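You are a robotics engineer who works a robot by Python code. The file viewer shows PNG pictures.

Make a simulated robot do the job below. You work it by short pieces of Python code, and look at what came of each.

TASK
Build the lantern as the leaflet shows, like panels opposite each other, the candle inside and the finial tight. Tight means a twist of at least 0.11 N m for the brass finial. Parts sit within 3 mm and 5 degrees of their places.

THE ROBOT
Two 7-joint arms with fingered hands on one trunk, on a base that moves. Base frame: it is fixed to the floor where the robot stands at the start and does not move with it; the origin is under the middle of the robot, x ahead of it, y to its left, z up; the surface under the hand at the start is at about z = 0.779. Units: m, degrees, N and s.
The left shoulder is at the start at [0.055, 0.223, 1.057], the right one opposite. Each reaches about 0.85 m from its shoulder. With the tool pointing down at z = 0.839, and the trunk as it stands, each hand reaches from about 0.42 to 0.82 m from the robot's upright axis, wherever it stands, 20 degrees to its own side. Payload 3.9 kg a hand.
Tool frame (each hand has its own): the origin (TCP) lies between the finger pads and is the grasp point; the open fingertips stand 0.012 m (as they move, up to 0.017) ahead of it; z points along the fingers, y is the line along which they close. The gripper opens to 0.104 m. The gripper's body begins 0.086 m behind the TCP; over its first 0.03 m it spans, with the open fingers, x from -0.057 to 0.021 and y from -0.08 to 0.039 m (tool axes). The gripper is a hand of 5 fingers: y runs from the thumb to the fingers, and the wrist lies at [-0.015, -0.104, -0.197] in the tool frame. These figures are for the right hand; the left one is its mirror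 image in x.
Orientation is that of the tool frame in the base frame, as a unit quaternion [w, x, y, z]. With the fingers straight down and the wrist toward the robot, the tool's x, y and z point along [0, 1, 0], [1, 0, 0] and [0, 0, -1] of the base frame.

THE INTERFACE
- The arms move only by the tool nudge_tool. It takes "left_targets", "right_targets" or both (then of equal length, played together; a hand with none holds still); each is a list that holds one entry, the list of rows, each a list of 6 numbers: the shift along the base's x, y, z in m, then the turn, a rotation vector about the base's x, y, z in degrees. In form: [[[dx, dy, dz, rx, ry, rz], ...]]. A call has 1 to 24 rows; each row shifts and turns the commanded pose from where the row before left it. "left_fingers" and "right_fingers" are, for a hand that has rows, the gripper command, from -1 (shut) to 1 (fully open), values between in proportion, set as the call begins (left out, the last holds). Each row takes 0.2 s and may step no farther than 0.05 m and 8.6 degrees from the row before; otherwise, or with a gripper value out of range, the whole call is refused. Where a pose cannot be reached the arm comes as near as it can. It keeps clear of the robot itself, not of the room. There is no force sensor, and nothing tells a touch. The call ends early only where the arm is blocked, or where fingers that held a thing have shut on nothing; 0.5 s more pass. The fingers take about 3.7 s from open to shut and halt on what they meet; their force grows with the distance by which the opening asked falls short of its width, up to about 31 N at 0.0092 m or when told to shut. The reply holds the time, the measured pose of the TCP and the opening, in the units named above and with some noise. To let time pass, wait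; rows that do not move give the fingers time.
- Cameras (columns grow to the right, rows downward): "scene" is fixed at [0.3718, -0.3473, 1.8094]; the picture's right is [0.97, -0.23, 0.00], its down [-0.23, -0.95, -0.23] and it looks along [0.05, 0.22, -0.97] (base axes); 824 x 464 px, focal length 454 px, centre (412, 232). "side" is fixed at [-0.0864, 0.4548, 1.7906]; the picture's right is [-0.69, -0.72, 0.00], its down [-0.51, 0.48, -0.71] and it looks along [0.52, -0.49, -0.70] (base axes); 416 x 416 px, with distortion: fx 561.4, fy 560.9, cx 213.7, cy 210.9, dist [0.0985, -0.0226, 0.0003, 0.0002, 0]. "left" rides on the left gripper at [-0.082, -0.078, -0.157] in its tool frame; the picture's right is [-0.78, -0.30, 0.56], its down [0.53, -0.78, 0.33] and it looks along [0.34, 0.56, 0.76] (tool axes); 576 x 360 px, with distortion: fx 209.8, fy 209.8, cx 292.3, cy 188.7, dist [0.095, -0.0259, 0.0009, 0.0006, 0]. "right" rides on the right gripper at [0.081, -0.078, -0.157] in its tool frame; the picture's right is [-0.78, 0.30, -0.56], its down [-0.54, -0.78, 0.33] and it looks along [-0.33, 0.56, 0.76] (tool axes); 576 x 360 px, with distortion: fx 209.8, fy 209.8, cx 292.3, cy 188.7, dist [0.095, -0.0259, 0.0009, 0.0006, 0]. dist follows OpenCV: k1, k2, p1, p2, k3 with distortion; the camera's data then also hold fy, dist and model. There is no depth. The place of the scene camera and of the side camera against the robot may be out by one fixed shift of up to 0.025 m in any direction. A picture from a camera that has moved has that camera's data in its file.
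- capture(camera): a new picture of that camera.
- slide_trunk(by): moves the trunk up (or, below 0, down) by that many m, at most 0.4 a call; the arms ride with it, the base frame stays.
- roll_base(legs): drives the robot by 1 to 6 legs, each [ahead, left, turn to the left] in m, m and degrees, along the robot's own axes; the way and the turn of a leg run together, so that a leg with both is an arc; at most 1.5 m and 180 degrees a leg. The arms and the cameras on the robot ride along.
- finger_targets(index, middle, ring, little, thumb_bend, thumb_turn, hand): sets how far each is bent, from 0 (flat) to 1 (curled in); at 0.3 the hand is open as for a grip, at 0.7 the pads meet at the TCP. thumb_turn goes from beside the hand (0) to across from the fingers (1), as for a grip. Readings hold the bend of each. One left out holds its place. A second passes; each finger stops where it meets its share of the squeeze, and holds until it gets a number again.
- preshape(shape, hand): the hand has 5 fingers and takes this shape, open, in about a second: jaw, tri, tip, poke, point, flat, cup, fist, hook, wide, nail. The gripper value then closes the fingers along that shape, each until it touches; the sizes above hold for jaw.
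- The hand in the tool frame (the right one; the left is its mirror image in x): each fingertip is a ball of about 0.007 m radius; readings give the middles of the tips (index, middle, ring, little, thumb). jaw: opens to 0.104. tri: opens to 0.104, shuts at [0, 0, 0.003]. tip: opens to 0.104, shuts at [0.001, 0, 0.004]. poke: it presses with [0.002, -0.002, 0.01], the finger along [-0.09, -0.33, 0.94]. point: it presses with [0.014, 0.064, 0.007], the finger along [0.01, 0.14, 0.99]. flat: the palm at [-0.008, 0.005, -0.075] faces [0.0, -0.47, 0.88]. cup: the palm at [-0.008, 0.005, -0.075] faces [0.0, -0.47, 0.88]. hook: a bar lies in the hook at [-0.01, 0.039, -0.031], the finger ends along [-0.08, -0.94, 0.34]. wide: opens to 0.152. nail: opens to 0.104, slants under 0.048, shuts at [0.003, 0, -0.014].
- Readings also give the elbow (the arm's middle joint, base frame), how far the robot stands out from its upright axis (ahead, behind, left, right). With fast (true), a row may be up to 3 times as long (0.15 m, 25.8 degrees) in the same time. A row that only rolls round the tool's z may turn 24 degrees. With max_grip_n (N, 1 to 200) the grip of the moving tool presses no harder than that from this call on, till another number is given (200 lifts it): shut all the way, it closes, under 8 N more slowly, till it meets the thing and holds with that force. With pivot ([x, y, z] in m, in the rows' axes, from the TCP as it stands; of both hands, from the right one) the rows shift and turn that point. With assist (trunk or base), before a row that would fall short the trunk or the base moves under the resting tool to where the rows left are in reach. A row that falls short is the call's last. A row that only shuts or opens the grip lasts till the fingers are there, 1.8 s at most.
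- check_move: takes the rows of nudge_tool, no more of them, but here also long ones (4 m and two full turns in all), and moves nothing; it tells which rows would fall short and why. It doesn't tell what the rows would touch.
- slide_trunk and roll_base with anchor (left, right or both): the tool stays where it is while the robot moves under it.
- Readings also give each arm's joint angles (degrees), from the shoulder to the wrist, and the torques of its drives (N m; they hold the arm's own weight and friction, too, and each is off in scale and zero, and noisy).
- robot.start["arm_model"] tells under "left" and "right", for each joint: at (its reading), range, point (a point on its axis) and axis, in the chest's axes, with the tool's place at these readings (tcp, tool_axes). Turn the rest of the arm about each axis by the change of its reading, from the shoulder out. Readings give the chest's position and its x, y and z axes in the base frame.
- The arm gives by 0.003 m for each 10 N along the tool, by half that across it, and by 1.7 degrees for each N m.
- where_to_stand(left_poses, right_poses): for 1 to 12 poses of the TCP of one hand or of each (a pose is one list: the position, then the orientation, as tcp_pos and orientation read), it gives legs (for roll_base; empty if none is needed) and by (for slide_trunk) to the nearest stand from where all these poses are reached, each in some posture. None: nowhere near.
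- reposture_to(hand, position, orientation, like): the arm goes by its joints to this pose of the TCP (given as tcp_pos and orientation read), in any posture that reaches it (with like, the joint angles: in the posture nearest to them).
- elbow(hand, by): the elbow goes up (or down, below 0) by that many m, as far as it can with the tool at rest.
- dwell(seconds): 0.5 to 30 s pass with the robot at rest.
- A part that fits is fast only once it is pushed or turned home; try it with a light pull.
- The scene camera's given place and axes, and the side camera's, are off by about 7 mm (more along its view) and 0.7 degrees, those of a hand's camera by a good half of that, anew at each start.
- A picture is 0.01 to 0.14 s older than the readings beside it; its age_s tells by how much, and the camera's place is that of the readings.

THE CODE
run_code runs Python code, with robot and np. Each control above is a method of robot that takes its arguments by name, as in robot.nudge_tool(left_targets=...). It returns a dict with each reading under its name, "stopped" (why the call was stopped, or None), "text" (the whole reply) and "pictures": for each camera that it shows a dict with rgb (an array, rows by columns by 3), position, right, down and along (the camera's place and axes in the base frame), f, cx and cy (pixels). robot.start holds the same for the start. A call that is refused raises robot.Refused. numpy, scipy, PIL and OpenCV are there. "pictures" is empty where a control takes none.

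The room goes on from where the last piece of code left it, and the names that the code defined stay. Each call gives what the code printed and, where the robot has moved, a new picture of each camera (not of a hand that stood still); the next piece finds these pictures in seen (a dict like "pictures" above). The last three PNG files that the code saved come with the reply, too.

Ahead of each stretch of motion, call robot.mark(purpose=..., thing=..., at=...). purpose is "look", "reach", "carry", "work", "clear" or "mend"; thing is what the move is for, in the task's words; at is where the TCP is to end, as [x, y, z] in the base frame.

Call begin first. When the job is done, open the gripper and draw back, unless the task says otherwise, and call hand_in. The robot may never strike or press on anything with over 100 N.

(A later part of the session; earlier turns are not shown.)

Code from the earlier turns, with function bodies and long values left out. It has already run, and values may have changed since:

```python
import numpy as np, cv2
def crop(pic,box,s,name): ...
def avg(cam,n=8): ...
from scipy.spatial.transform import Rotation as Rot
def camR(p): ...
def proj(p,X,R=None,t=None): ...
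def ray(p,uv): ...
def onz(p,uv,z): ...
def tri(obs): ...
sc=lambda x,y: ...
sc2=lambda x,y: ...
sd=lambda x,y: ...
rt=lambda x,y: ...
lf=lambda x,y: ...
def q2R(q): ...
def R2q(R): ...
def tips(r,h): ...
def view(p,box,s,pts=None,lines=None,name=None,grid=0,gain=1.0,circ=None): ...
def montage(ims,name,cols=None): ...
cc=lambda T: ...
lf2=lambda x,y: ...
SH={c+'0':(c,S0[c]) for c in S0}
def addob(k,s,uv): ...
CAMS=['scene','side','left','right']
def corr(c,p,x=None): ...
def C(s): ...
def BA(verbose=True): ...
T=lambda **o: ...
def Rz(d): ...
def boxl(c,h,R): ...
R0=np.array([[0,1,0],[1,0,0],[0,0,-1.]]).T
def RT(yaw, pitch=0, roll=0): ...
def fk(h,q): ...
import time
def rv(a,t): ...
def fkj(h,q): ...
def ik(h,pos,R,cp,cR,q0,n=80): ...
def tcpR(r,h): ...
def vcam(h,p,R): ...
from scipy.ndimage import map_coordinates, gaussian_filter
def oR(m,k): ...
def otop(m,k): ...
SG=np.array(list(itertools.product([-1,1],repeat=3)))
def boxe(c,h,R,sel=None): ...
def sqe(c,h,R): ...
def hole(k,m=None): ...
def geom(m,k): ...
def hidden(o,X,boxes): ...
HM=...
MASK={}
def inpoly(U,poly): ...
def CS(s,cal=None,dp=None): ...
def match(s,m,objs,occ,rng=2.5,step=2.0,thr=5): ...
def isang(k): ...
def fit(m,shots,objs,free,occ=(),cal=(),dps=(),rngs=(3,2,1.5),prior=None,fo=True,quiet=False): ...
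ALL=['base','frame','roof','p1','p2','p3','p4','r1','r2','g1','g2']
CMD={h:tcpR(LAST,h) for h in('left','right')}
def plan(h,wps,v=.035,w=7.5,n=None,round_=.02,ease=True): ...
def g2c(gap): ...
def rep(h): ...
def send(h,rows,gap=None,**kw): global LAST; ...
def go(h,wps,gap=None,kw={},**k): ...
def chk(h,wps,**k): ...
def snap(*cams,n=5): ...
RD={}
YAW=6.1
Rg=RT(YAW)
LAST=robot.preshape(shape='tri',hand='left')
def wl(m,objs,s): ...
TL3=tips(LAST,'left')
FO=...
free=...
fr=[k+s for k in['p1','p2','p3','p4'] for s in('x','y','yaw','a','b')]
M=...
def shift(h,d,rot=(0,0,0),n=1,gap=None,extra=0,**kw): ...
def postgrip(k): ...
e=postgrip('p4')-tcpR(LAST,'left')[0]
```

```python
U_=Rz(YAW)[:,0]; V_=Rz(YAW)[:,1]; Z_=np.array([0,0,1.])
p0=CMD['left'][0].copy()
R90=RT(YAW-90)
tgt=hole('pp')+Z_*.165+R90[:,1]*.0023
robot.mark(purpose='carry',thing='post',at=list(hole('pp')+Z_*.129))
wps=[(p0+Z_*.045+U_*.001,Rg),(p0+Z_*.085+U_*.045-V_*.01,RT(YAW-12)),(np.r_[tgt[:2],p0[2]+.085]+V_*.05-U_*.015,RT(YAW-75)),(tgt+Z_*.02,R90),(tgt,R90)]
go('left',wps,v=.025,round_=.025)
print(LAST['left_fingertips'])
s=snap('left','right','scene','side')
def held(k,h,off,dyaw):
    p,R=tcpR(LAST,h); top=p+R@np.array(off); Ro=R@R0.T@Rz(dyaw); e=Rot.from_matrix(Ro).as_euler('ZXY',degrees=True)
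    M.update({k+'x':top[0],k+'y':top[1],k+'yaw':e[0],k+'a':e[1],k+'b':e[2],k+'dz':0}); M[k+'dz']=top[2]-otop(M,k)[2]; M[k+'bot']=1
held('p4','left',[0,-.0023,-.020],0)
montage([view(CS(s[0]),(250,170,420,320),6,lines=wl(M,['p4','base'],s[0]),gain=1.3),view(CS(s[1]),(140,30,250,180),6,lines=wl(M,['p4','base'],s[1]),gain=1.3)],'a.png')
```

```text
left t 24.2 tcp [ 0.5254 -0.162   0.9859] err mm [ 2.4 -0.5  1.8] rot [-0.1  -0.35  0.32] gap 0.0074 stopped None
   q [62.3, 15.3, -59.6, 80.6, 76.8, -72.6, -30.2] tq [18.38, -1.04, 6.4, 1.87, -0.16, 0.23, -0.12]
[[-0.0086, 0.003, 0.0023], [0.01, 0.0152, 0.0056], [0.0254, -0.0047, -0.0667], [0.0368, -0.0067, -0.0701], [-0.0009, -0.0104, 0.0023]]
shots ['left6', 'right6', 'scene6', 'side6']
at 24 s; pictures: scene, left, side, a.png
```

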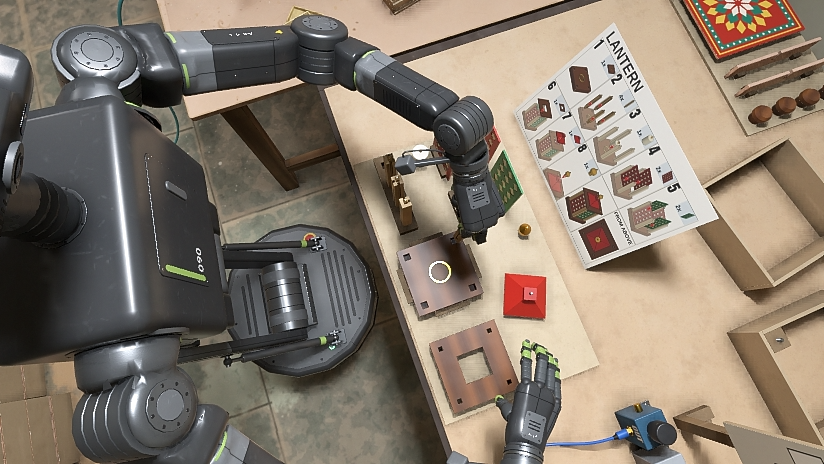

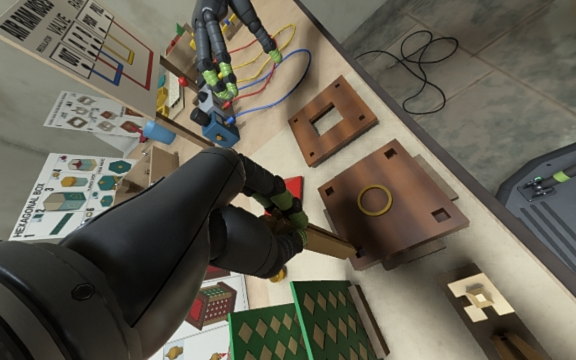

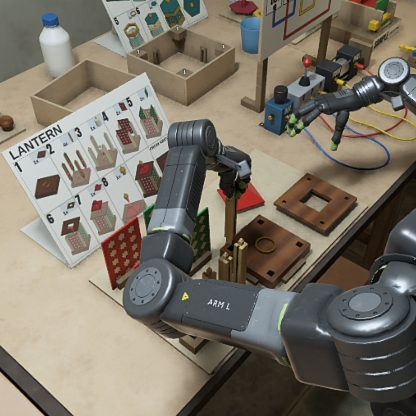

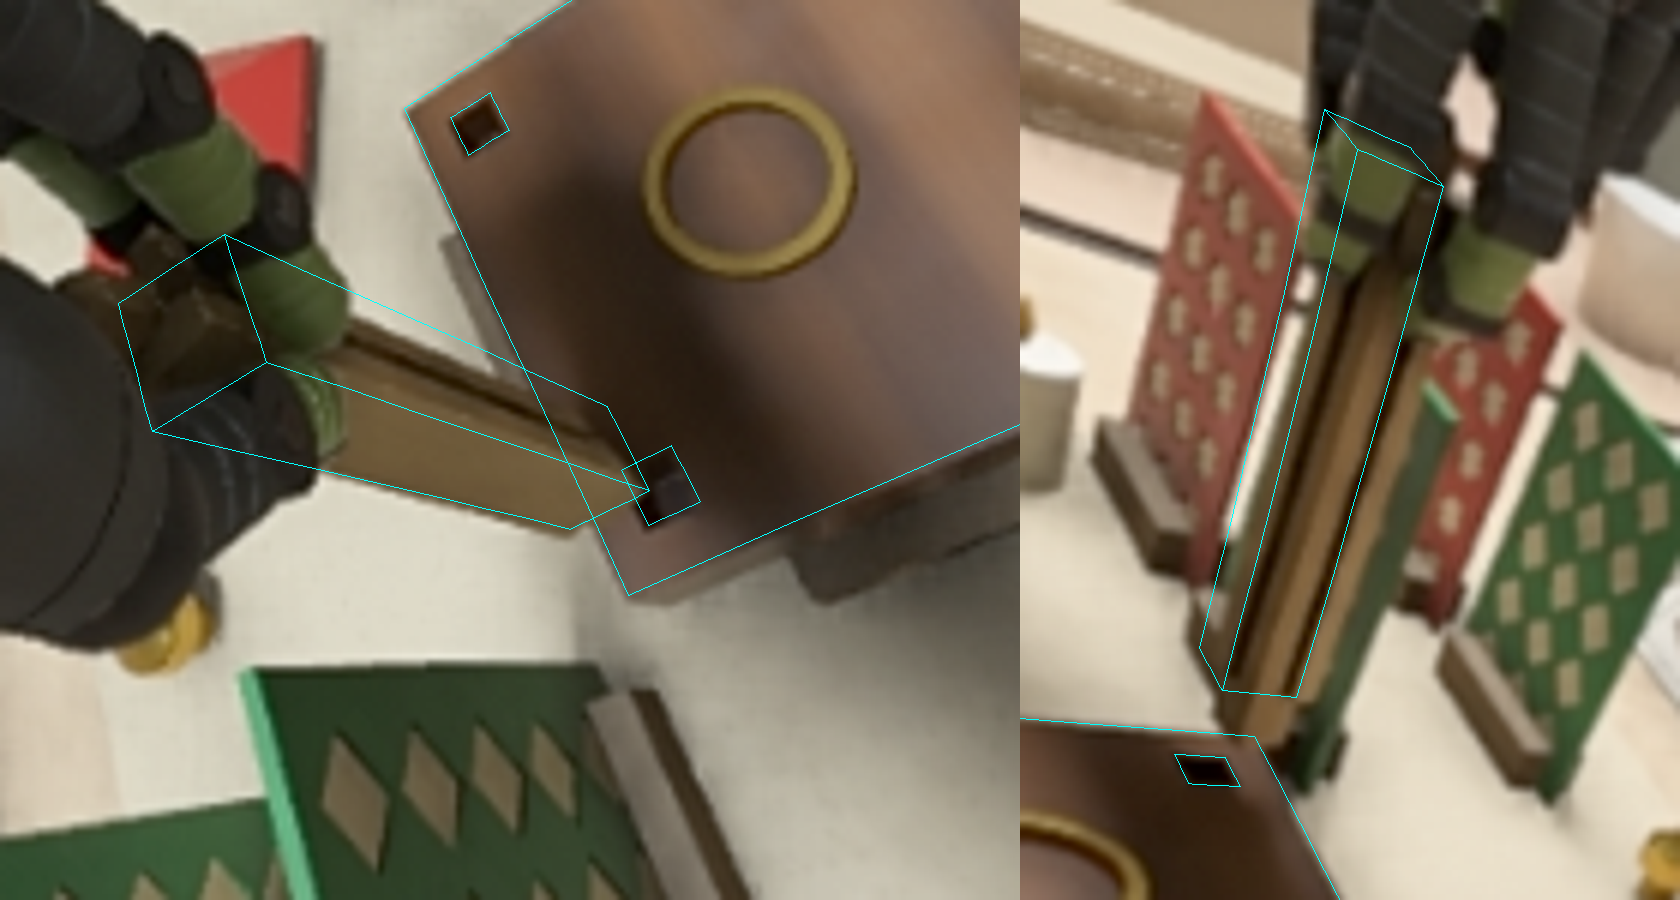

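```python
s=snap('left','right','scene','side',n=3)
montage([view(CS('left6'),(250,180,380,280),6,gain=1.8),view(CS(s[0]),(250,180,380,280),6,gain=1.8,grid=10),view(CS(s[1]),(150,30,250,180),6,gain=1.6,grid=10),view(CS(s[3]),(205,165,265,260),9,gain=1.5,grid=10),view(CS(s[2]),(440,210,500,260),8,gain=1.5,grid=10)],'a.png',2)
print(robot.capture(camera='left')['text'])
```

```text
shots ['left7', 'right7', 'scene7', 'side7']
taken
at 24 s; pictures: a.png
```

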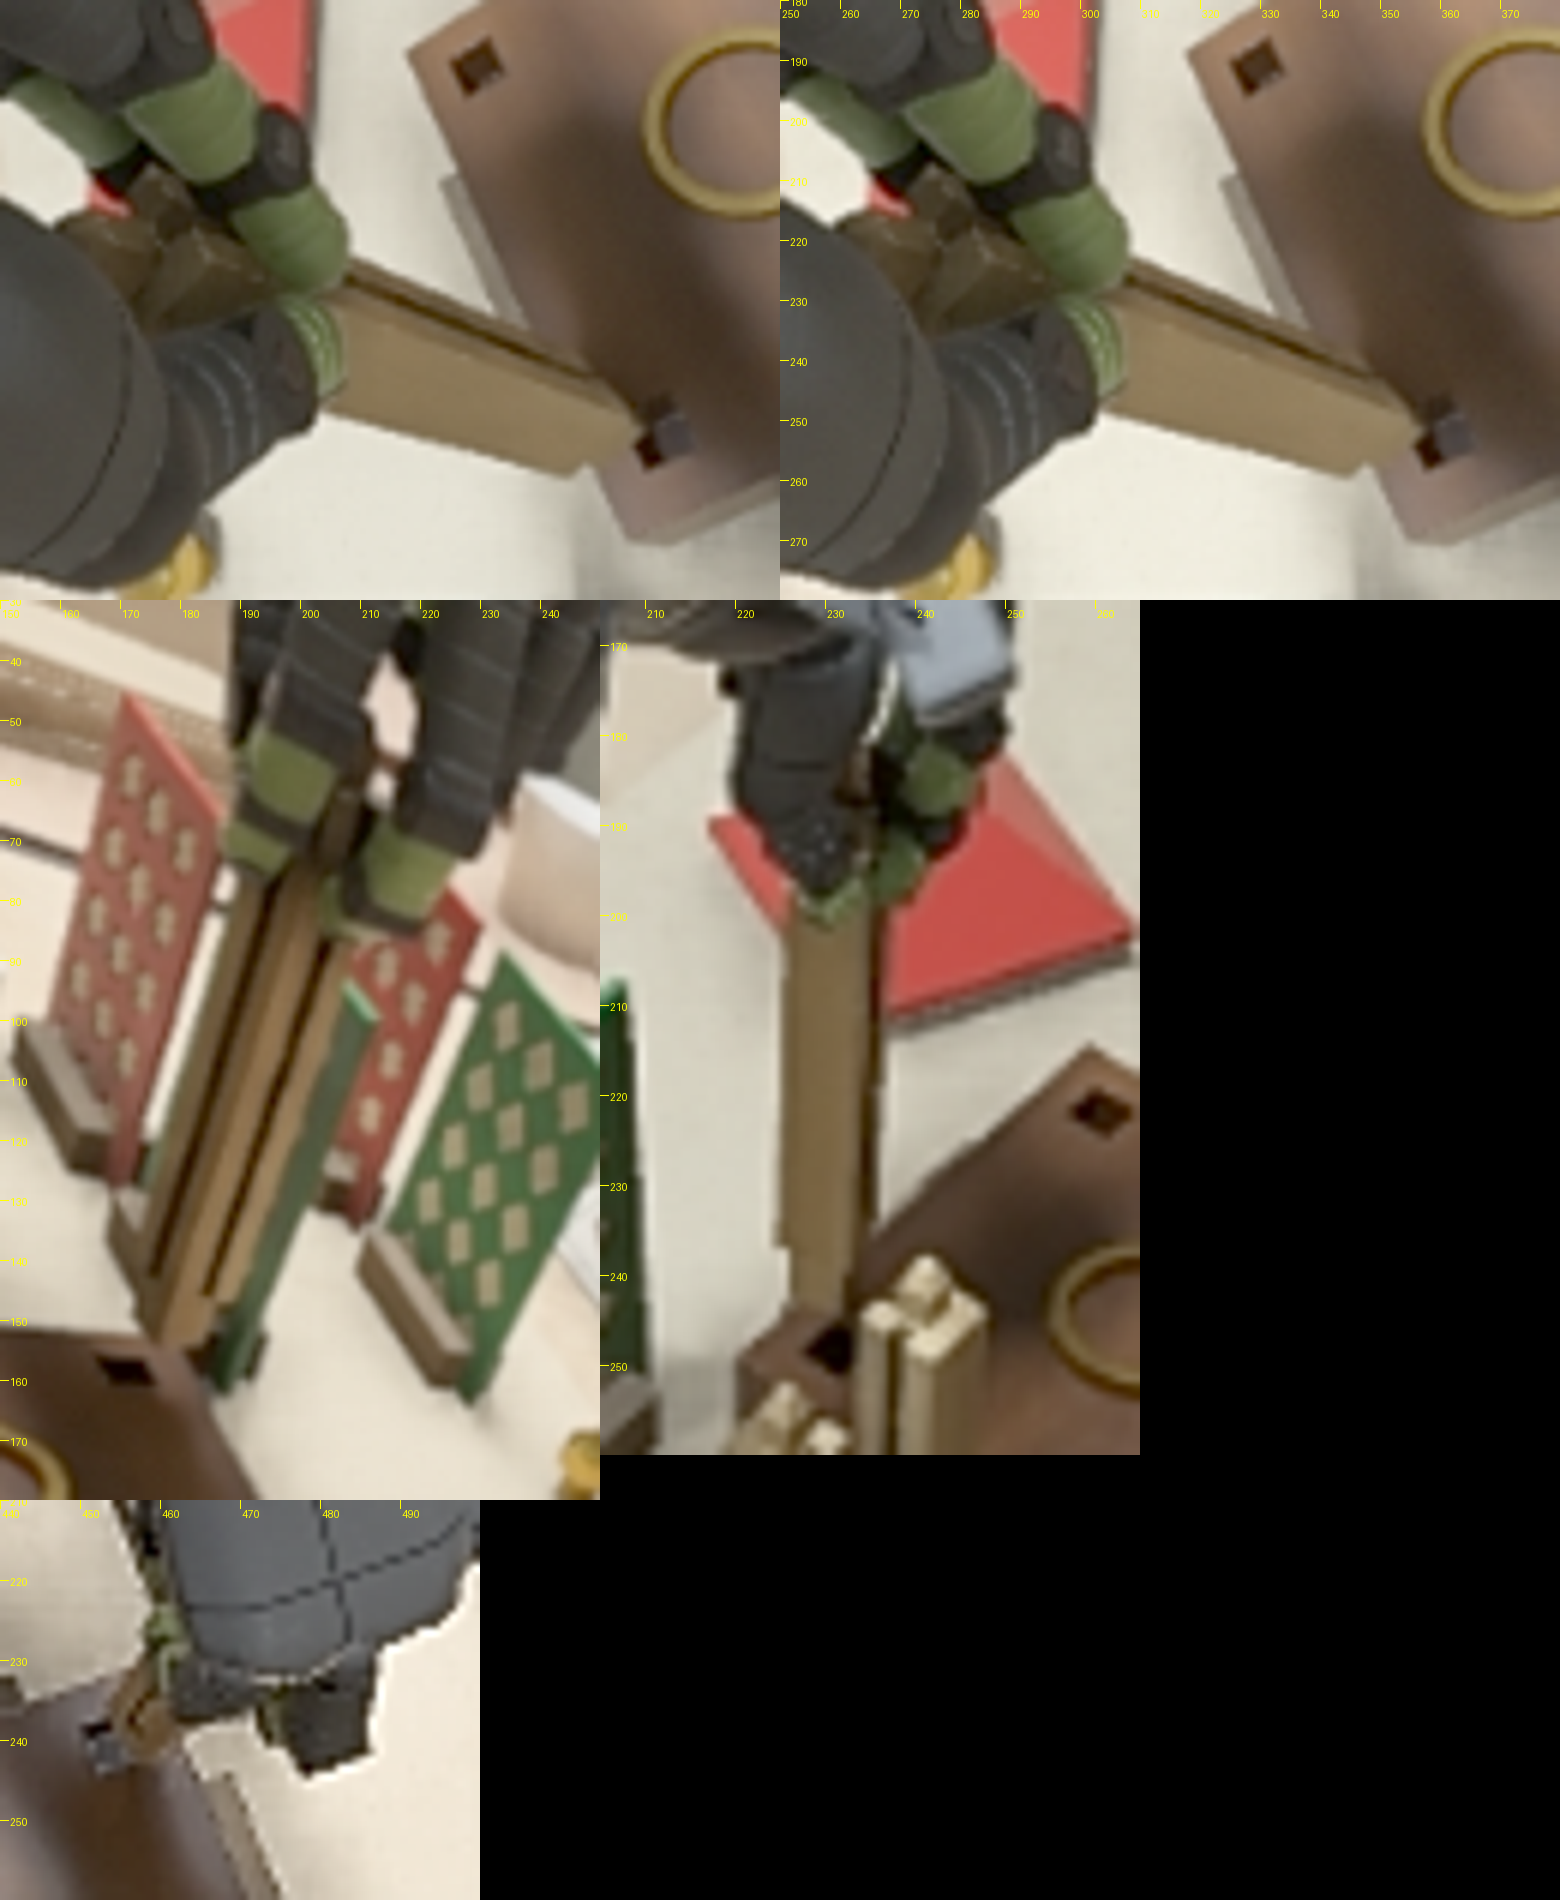

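```python
_geom=geom
GR={'p1':[(1,0),(0,1)],'p2':[(-1,0),(0,-1)],'p3':[(1,0),(0,-1)],'p4':[(1,0),(0,-1)]}
M.update(gw=.0026,tw=.0062,tl=.020)
def geom(m,k):
    B,E=_geom(m,k)
    if k in GR:
        R=B[2]; top=otop(m,k)
        for g in GR[k]:
            n=R@np.r_[g,0]; t=np.cross(R[:,2],n)
            for sg in(-1,1):
                a=top+n*m['pw']+t*sg*m['gw']; E.append((a,a-R[:,2]*m['plen'],[n-t*sg*.0]))
    return B,E
def tenon(m,k):
    R=oR(m,k); b=otop(m,k)-R[:,2]*m['plen']
    return [(a,c) for a,c,_ in boxe(b-R[:,2]*m['tl']/2,np.array([m['tw'],m['tw'],m['tl']/2]),R,sel=lambda s:s[2]<=0)]
def bot(m,k): return otop(m,k)-oR(m,k)[:,2]*(m['plen']+m['tl'] if k[0]=='p' else m['panh'])
HM['left']=[(310,215),(302,192),(285,168),(238,143),(200,143),(0,235),(0,360),(175,360),(214,280),(265,285),(290,270),(310,248)]
MASK['left3']=MASK['left4']=[[(303,200),(285,165),(238,143),(200,143),(0,235),(0,360),(175,360),(214,280),(265,298),(318,280),(320,250),(280,245),(262,215),(290,218)]]
def handmask(s,h,r=None):
    r=r or RD[int(''.join(c for c in s if c.isdigit()))]; p,R=tcpR(r,h); sx=1 if h=='right' else -1; cam=CS(s)
    ft=np.array(r[h+'_fingertips']); pts=[f+d*.0085 for f in ft for d in np.r_[np.eye(3),-np.eye(3)]]
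    pts+=[(sx*x,y,z) for x in(-.045,.022) for y,z in((.045,-.035),(.045,-.09),(-.1,-.13),(-.05,-.2))]+[(0,-.05,-.03)]
    U=proj(cam,p+np.array(pts)@R.T); U=np.clip(U,-2000,2000)
    MASK[s]=([HM[SH[s][0]]] if SH[s][0] in HM else [])+[cv2.convexHull(U.astype(np.int32))[:,0].tolist()]
for s_ in('right6','side6','scene6'): handmask(s_,'left')
MASK['side6'].append([(0,0),(215,0),(215,270),(330,290),(416,200),(416,416),(0,416)])
M=fit(M,['left6','right6'],['base','frame','p1','g2'],[],occ=['p4'],dps=['left6','right6'])
held('p4','left',[0.004,-.001,-.020],20)
M=fit(M,['left6','right6','side6'],['p4'],['p4x','p4y','p4yaw','p4a','p4b','p4dz'],occ=['p1','p2'],rngs=(4,3,2,1.5,1.2),prior={'p4dz':.002})
print('bottom-hole',bot(M,'p4')-hole('pp'))
def show(k,ss,name='a.png',ex=('base',),H=800,pad=18,gain=1.5):
    ims=[]
    for s in ss:
        B=geom(M,k)[0]; U=proj(CS(s),np.r_[B[0]+(SG*B[1])@B[2].T,[bot(M,k)]]); lo=(U.min(0)-pad).astype(int); hi=(U.max(0)+pad).astype(int)
        hh,ww=SH[s][1]['rgb'].shape[:2]; lo=np.maximum(lo,0); hi=np.minimum(hi,[ww,hh])
        ims.append(view(CS(s),(*lo,*hi),H/max(hi-lo),lines=wl(M,[k,*ex],s)+(tenon(M,k) if k[0]=='p' else []),gain=gain))
    montage(ims,name)
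show('p4',['left6','right6','side6'])
```

```text
{'left6': (578, 0.1), 'right6': (795, 0.14)}

left6 [ 1.0366 -1.5125  1.4341] [-0.097  -0.0516 -0.0538]
right6 [0.2308 0.2018 0.0577] [-0.0424 -0.0024  0.0555]
{'left6': (110, 0.08), 'right6': (171, 0.46), 'side6': (18, 0.17)}
p4x 526.6±0.3; p4y -161.0±0.4; p4yaw -66.39±0.66; p4a 1.32±0.15; p4b -1.01±0.21; p4dz 41.6±1.1
bottom-hole [ 0.0086 -0.0029  0.0168]
at 24 s; pictures: a.png
```

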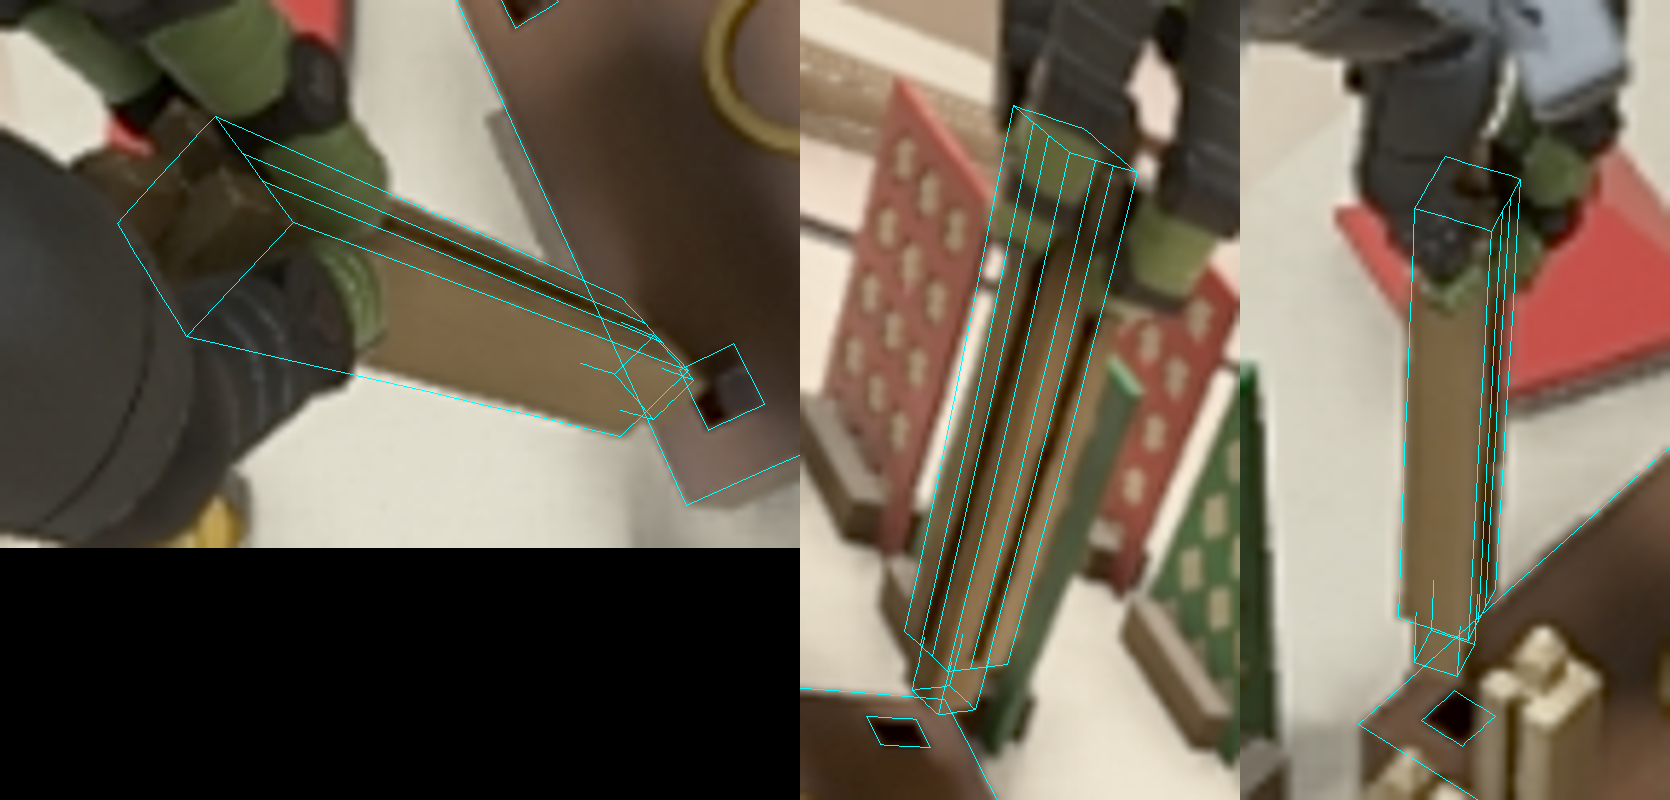

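```python
from scipy.optimize import differential_evolution
def setpose(m,k,top,Ro):
    e=Rot.from_matrix(Ro).as_euler('ZXY',degrees=True)
    m.update({k+'x':top[0],k+'y':top[1],k+'yaw':e[0],k+'a':e[1],k+'b':e[2],k+'dz':0}); m[k+'dz']=top[2]-otop(m,k)[2]
def gsearch(k,shots,occ=(),b=(.007,.007,.003,5,5,15),seed=0):
    top=otop(M,k); Ro=oR(M,k); E=geom(M,k)[1]; dat=[]
    others=[geom(M,o)[0] for o in occ]
    for s in shots:
        p=CS(s); o=p['position']; X=[];Dv=[]
        for a,c,ns in E:
            if max(n@(o-a)/np.linalg.norm(o-a) for n in ns)<=0.02: continue
            n=max(2,int(min(np.linalg.norm(np.diff(proj(p,[a,c]),axis=0)),300)/2.5)); X+=list(np.linspace(a,c,n+2)[1:-1]); Dv+=[(c-a)/np.linalg.norm(c-a)*1e-3]*n
        X=np.array(X);Dv=np.array(Dv);U=proj(p,X); ok=~hidden(o,X,others); hh,ww=p['rgb'].shape[:2]; ok&=(U>3).all(1)&(U[:,0]<ww-3)&(U[:,1]<hh-3)
        for poly in MASK.get(s,[HM[SH[s][0]]] if SH[s][0] in HM else []): ok&=~inpoly(U,poly)
        if ok.sum()<3: continue
        im=np.sqrt(p['rgb'].astype(np.float32)*255)
        G=[gaussian_filter(im,(.6,.6,0),order=o_) for o_ in((0,1,0),(1,0,0))]
        dat.append((p,camR(p),X[ok]-top,Dv[ok],G))
    def f(x):
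        R=Rot.from_rotvec(np.radians(x[3:])).as_matrix(); sc=0
        for p,Rc,X,Dv,G in dat:
            Y=top+x[:3]+X@R.T; U=proj(p,Y,Rc); d=proj(p,Y+Dv@R.T,Rc)-U; d/=np.linalg.norm(d,axis=1)[:,None]
            mx,my=[(U[None,:,i]-.5).astype(np.float32) for i in(0,1)]
            g=np.linalg.norm(cv2.remap(G[0],mx,my,1)[0]*-d[:,1:]+cv2.remap(G[1],mx,my,1)[0]*d[:,:1],axis=1); sc+=np.sqrt(g+2).sum()
        return -sc
    so=differential_evolution(f,[(-a,a) for a in b],popsize=18,maxiter=70,tol=1e-3,seed=seed,polish=False)
    print('gs',(so.x*[1e3,1e3,1e3,1,1,1]).round(1),round(so.fun),round(f(np.zeros(6))))
    setpose(M,k,top+so.x[:3],Rot.from_rotvec(np.radians(so.x[3:])).as_matrix()@Ro)
def lfit(k,shots,occ=(),dz=.002,rngs=(1.5,1.2)):
    M.update(fit(M,shots,[k],[k+a for a in('x','y','yaw','a','b','dz')],occ=occ,rngs=rngs,prior={k+'dz':dz}))
t0=time.time(); gsearch('p4',['left6','right6','side6'],occ=['p1','p2']); print(time.time()-t0,M['p4yaw'],bot(M,'p4')-hole('pp'))
lfit('p4',['left6','right6','side6'],occ=['p1','p2'])
print('bottom-hole',bot(M,'p4')-hole('pp'))
show('p4',['left6','right6','side6'])
```

```text
gs [ 5.8 -5.   0.3  2.2  2.6  0.4] -2553 -2324
1.5157959461212158 -66.0457064403767 [ 0.0067 -0.0014  0.0171]
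{'left6': (117, 0.08), 'right6': (226, 0.12), 'side6': (18, 0.15)}
p4x 532.8±0.2; p4y -166.2±0.3; p4yaw -67.31±0.58; p4a -0.30±0.14; p4b 2.15±0.17; p4dz 41.3±0.9
bottom-hole [ 0.0068 -0.0015  0.0165]
at 24 s; pictures: a.png
```

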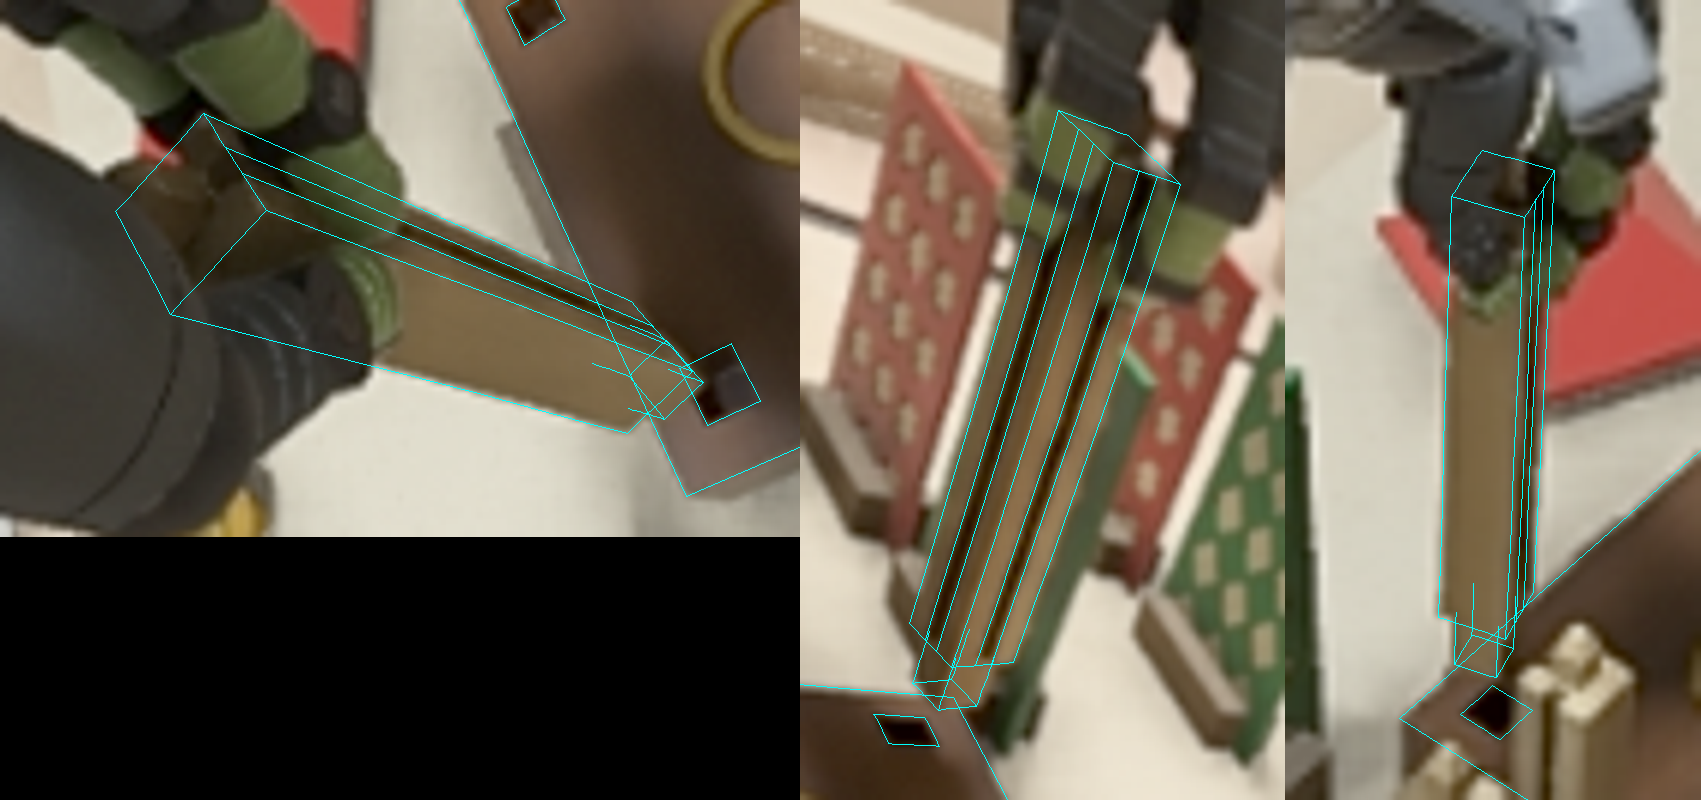

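```python
def align(h,ref_now,R_now,ref_to,R_to,**k):
    dR=R_to@R_now.T; p,_=tcpR(LAST,h); d=ref_to+dR@(p-ref_now)-p
    print('move',(d*1000).round(1),np.degrees(Rot.from_matrix(dR).as_rotvec()).round(1))
    return go(h,[(CMD[h][0]+d,dR@CMD[h][1])],**k)
INH={}
def attach(k,h):
    p,R=tcpR(LAST,h); INH[k]=(R.T@(otop(M,k)-p),R.T@oR(M,k))
def follow(k,h):
    p,R=tcpR(LAST,h); setpose(M,k,p+R@INH[k][0],R@INH[k][1])
def look(k,occ=(),b=(.003,.003,.002,2,2,5),ref=('base','frame'),dz=.001):
    follow(k,'left'); s=snap('left','right',n=4); handmask(s[1],'left')
    fit(M,s,list(ref),[],occ=[k,*occ],dps=s)
    gsearch(k,s,occ,b); lfit(k,s,occ,dz); attach(k,'left'); show(k,s); return s
attach('p4','left')
align('left',bot(M,'p4'),oR(M,'p4'),hole('pp')+Z_*.006,Rz(YAW-90),v=.008,w=5)
print(LAST['left_fingertips'])
look('p4'); print('bottom-hole',bot(M,'p4')-hole('pp'))
```

```text
move [ -8.3   8.2 -10.7] [ -2.   -0.8 -16.6]
left t 25.9 tcp [ 0.5173 -0.153   0.9733] err mm [ 2.6  0.3 -0.2] rot [-0.26 -0.17  0.28] gap 0.0074 stopped None
   q [61.5, 14.4, -58.1, 74.8, 86.0, -77.5, -52.0] tq [18.28, -1.29, 5.88, 1.78, 0.09, 0.15, -0.1]
[[-0.0086, 0.003, 0.0023], [0.01, 0.0152, 0.0056], [0.0254, -0.0047, -0.0667], [0.0368, -0.0067, -0.0701], [0.0006, -0.0101, 0.0019]]
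shots ['left8', 'right8']
{'left8': (322, 0.11), 'right8': (578, 0.12)}

left8 [-0.2534 -1.0661  0.8501] [ 0.0224 -0.0048 -0.19  ]
right8 [0.0241 0.1284 0.0173] [-0.0301  0.0174  0.0015]
gs [ 0.6 -1.  -1.2  1.  -0.1 -0.5] -1719 -1501
{'left8': (113, 0.1), 'right8': (183, 0.2)}
p4x 523.3±0.2; p4y -157.9±0.5; p4yaw -84.61±0.78; p4a 0.20±0.12; p4b -0.02±0.26; p4dz 28.0±0.9
bottom-hole [0.0012 0.0013 0.0031]
at 26 s; pictures: scene, left, side, a.png
```

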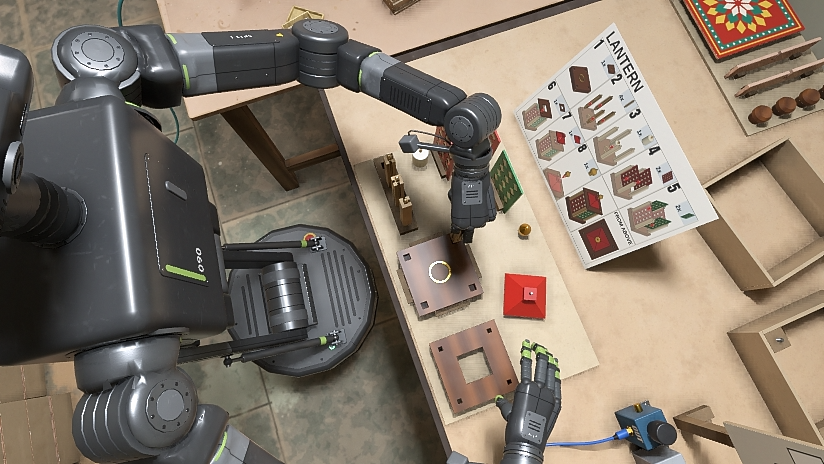

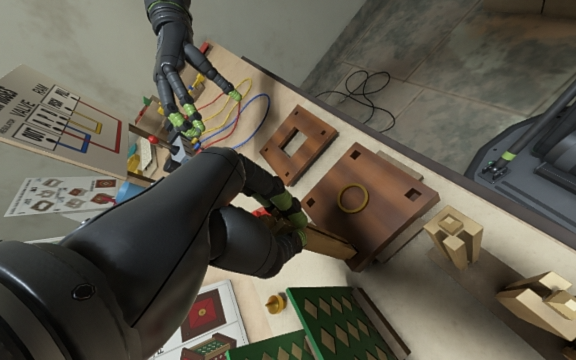

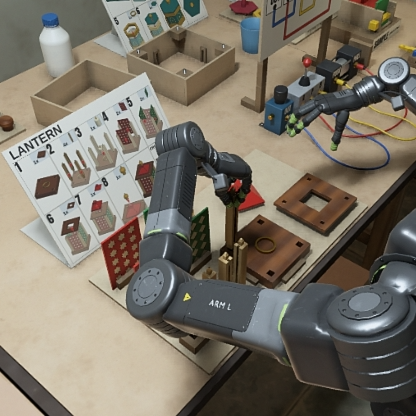

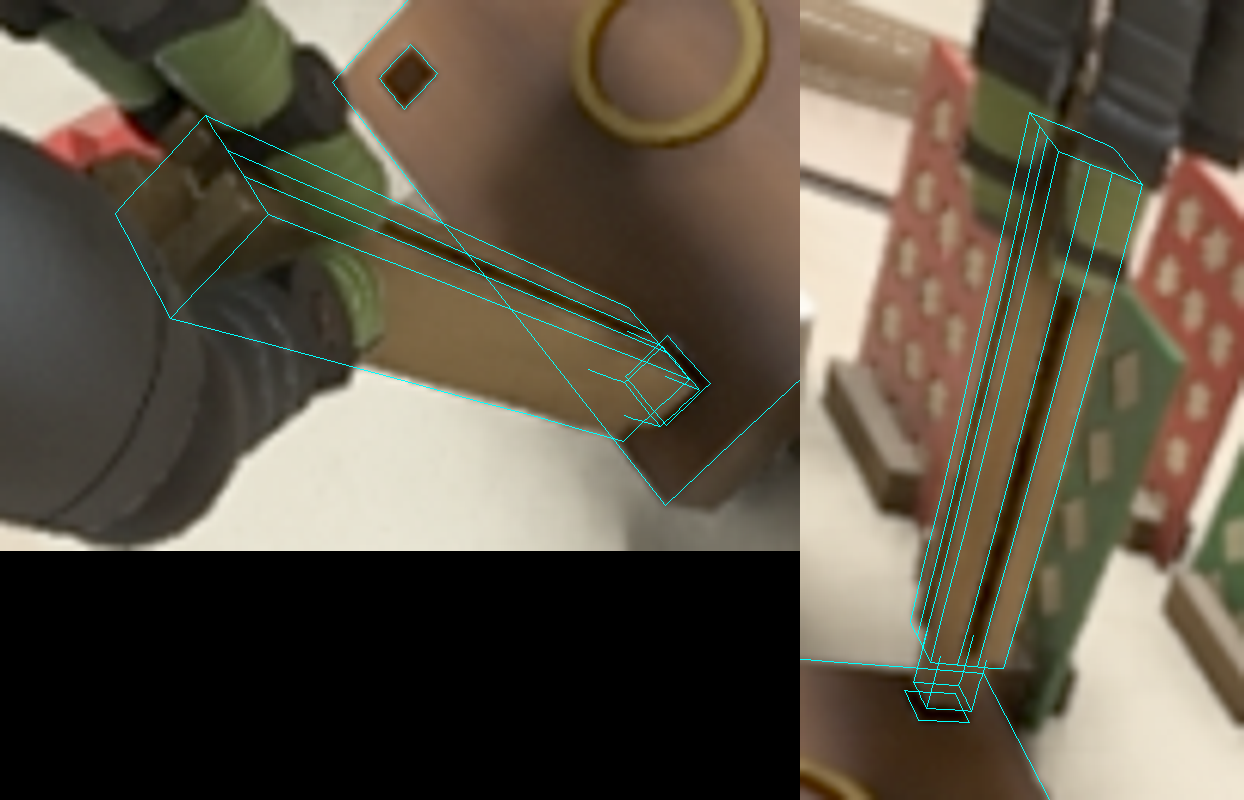

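```python
send('left',[[-.0011,-.0010,-.001,-.2,0,.5],[0,0,-.002,0,0,0],[0,0,-.003,0,0,0],[0,0,-.003,0,0,0],[0,0,-.003,0,0,0]])
print(LAST['left_fingertips'])
s=look('p4'); print('bottom-hole',bot(M,'p4')-hole('pp'))
montage([view(CS('right8'),(155,130,200,175),14,gain=1.6),view(CS(s[1]),(155,130,200,175),14,gain=1.6)],'b.png')
```

```text
left t 27.3 tcp [ 0.5159 -0.1546  0.9616] err mm [ 2.3 -0.3  0.1] rot [-0.38  0.09  0.34] gap 0.0074 stopped None
   q [60.2, 14.3, -58.3, 74.5, 85.4, -76.2, -52.4] tq [18.01, -1.48, 5.7, 1.94, 0.04, 0.21, -0.18]
[[-0.0086, 0.003, 0.0023], [0.01, 0.0152, 0.0056], [0.0254, -0.0047, -0.0667], [0.0368, -0.0067, -0.0701], [0.0006, -0.0101, 0.0019]]
shots ['left9', 'right9']
{'left9': (317, 0.09), 'right9': (563, 0.11)}

left9 [ 0.0792 -0.3112 -0.2989] [-0.0166  0.0183 -0.1445]
right9 [-0.0484  0.0478  0.0946] [-0.0329  0.0152  0.0018]
gs [ 0.7 -1.3  2.   1.1  0.  -1.6] -1695 -1545
{'left9': (114, 0.08), 'right9': (173, 0.2)}
p4x 522.6±0.2; p4y -160.1±0.5; p4yaw -85.41±0.74; p4a 0.10±0.14; p4b 0.32±0.28; p4dz 18.4±0.8
bottom-hole [ 0.0001  0.0001 -0.0065]
at 27 s; pictures: scene, left, side, a.png, b.png
```

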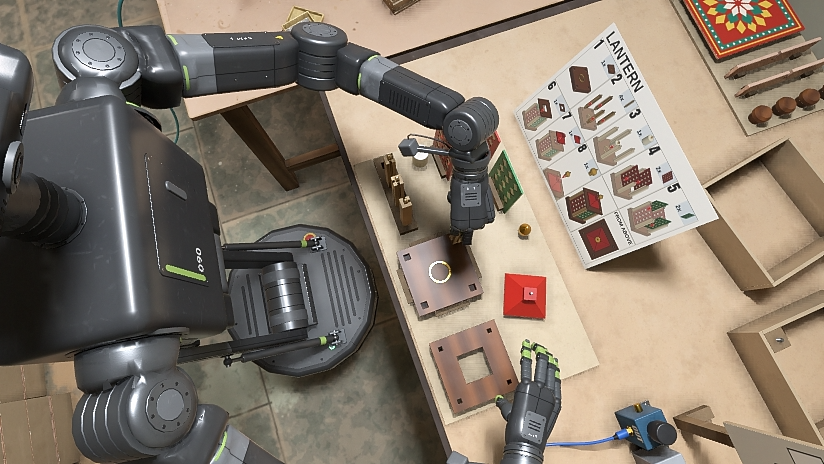

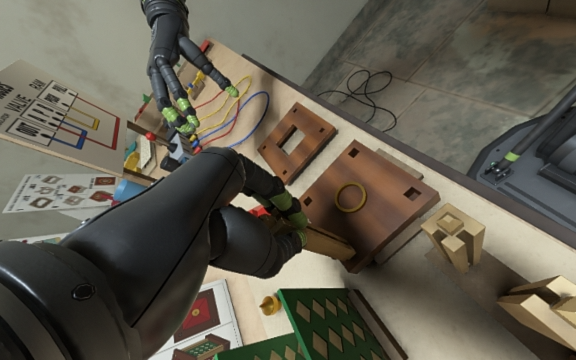

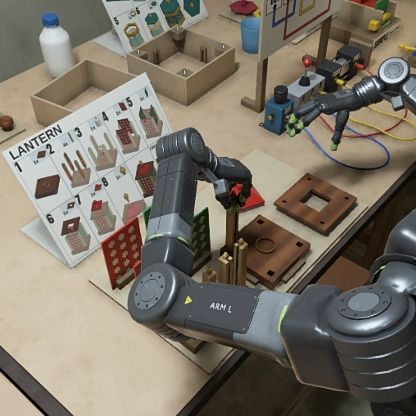

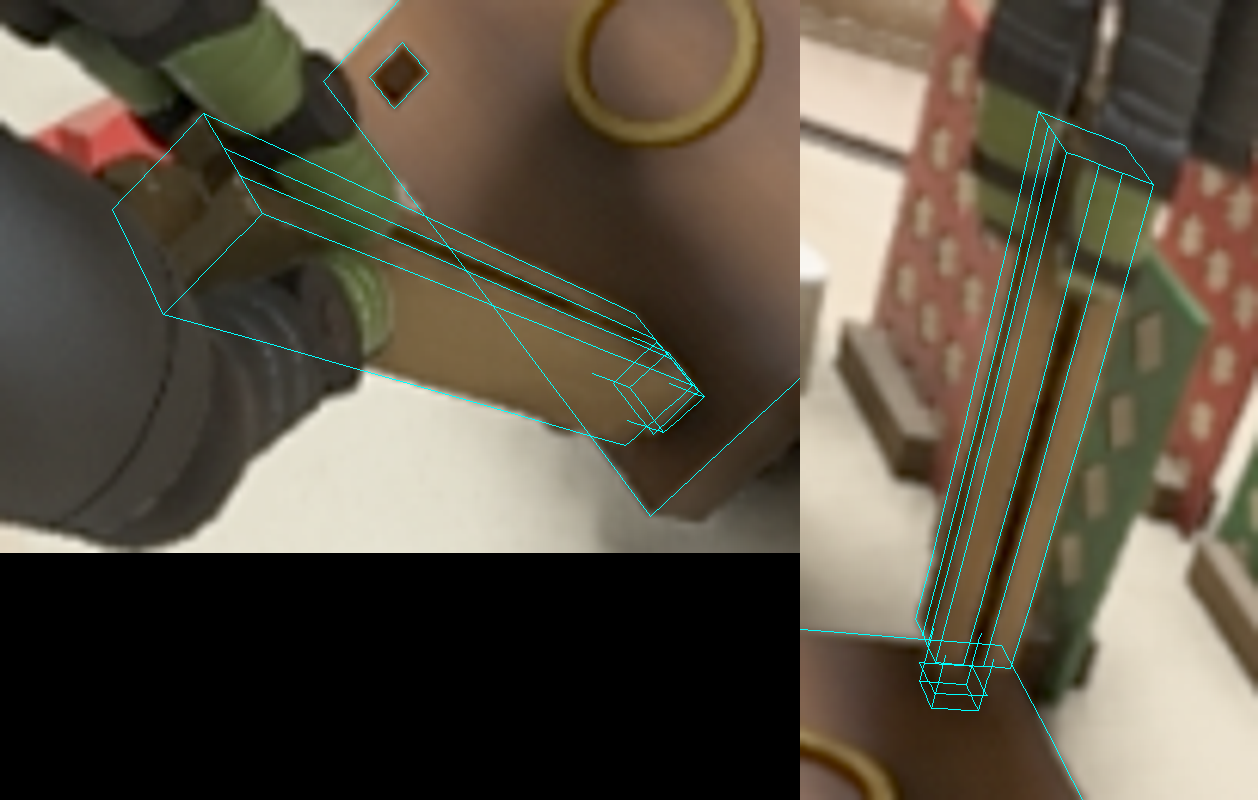

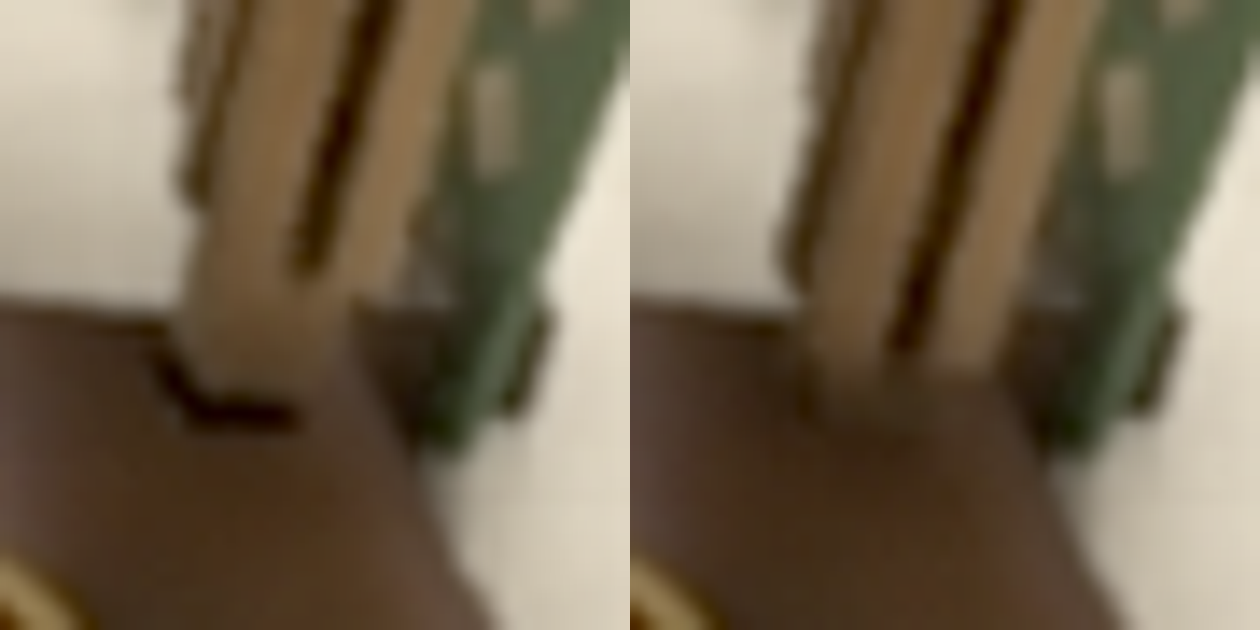

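```python
def force(h,r0,r1=None):
    r1=r1 or LAST; q=r1[h+'_joint angles']; J=fkj(h,q)[3]; d=np.array(r1[h+'_joint torques'])-r0[h+'_joint torques']
    w=1/np.array([.6,.6,.35,.35,.08,.06,.05]); A=np.r_[J.T*w[:,None],np.diag([0,0,0,2,2,4])]
    F=-np.linalg.lstsq(A,np.r_[d*w,np.zeros(6)],rcond=None)[0]; print('   ext F',F[:3].round(1),'T',F[3:].round(2)); return F
FREE=LAST
robot.mark(purpose='work',thing='post',at=list(tcpR(LAST,'left')[0]-Z_*.013))
send('left',[[0,0,-d,0,0,0] for d in(.003,.004,.004,.003,.002,.001)]); force('left',FREE)
print(LAST['left_fingertips'])
s=look('p4',b=(.003,.003,.004,2,2,5),dz=.003); print('bottom-hole',bot(M,'p4')-hole('pp'))
montage([view(CS('right9'),(155,130,200,175),14,gain=1.6),view(CS(s[1]),(155,130,200,175),14,gain=1.6)],'b.png')
```

```text
left t 28.6 tcp [ 0.5152 -0.1547  0.9487] err mm [ 1.6 -0.4  4.2] rot [-0.52 -0.12  0.46] gap 0.0073 stopped None
   q [59.1, 14.1, -58.5, 73.5, 84.9, -75.1, -53.8] tq [14.95, -2.26, 3.72, 0.43, -0.37, -0.03, -0.29]
   ext F [-1.1  2.   6.8] T [-0.07 -0.22  0.21]
[[-0.0086, 0.003, 0.0023], [0.01, 0.0152, 0.0056], [0.0254, -0.0047, -0.0667], [0.0368, -0.0067, -0.0701], [0.0006, -0.0101, 0.0019]]
shots ['left10', 'right10']
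{'left10': (321, 0.11), 'right10': (559, 0.12)}

left10 [ 0.0453 -1.1726  0.8252] [ 0.0513  0.1408 -0.1031]
right10 [-0.0391  0.1189  0.1335] [-0.0316  0.025  -0.0068]
gs [ 0.5  0.3  0.9  0.2  0.1 -0.3] -1640 -1574
{'left10': (121, 0.06), 'right10': (163, 0.2)}
p4x 522.3±0.2; p4y -159.4±0.5; p4yaw -85.21±0.69; p4a 0.23±0.14; p4b 0.11±0.27; p4dz 5.4±1.0
bottom-hole [ 0.0002  0.0002 -0.0195]
at 29 s; pictures: scene, left, side, a.png, b.png
```

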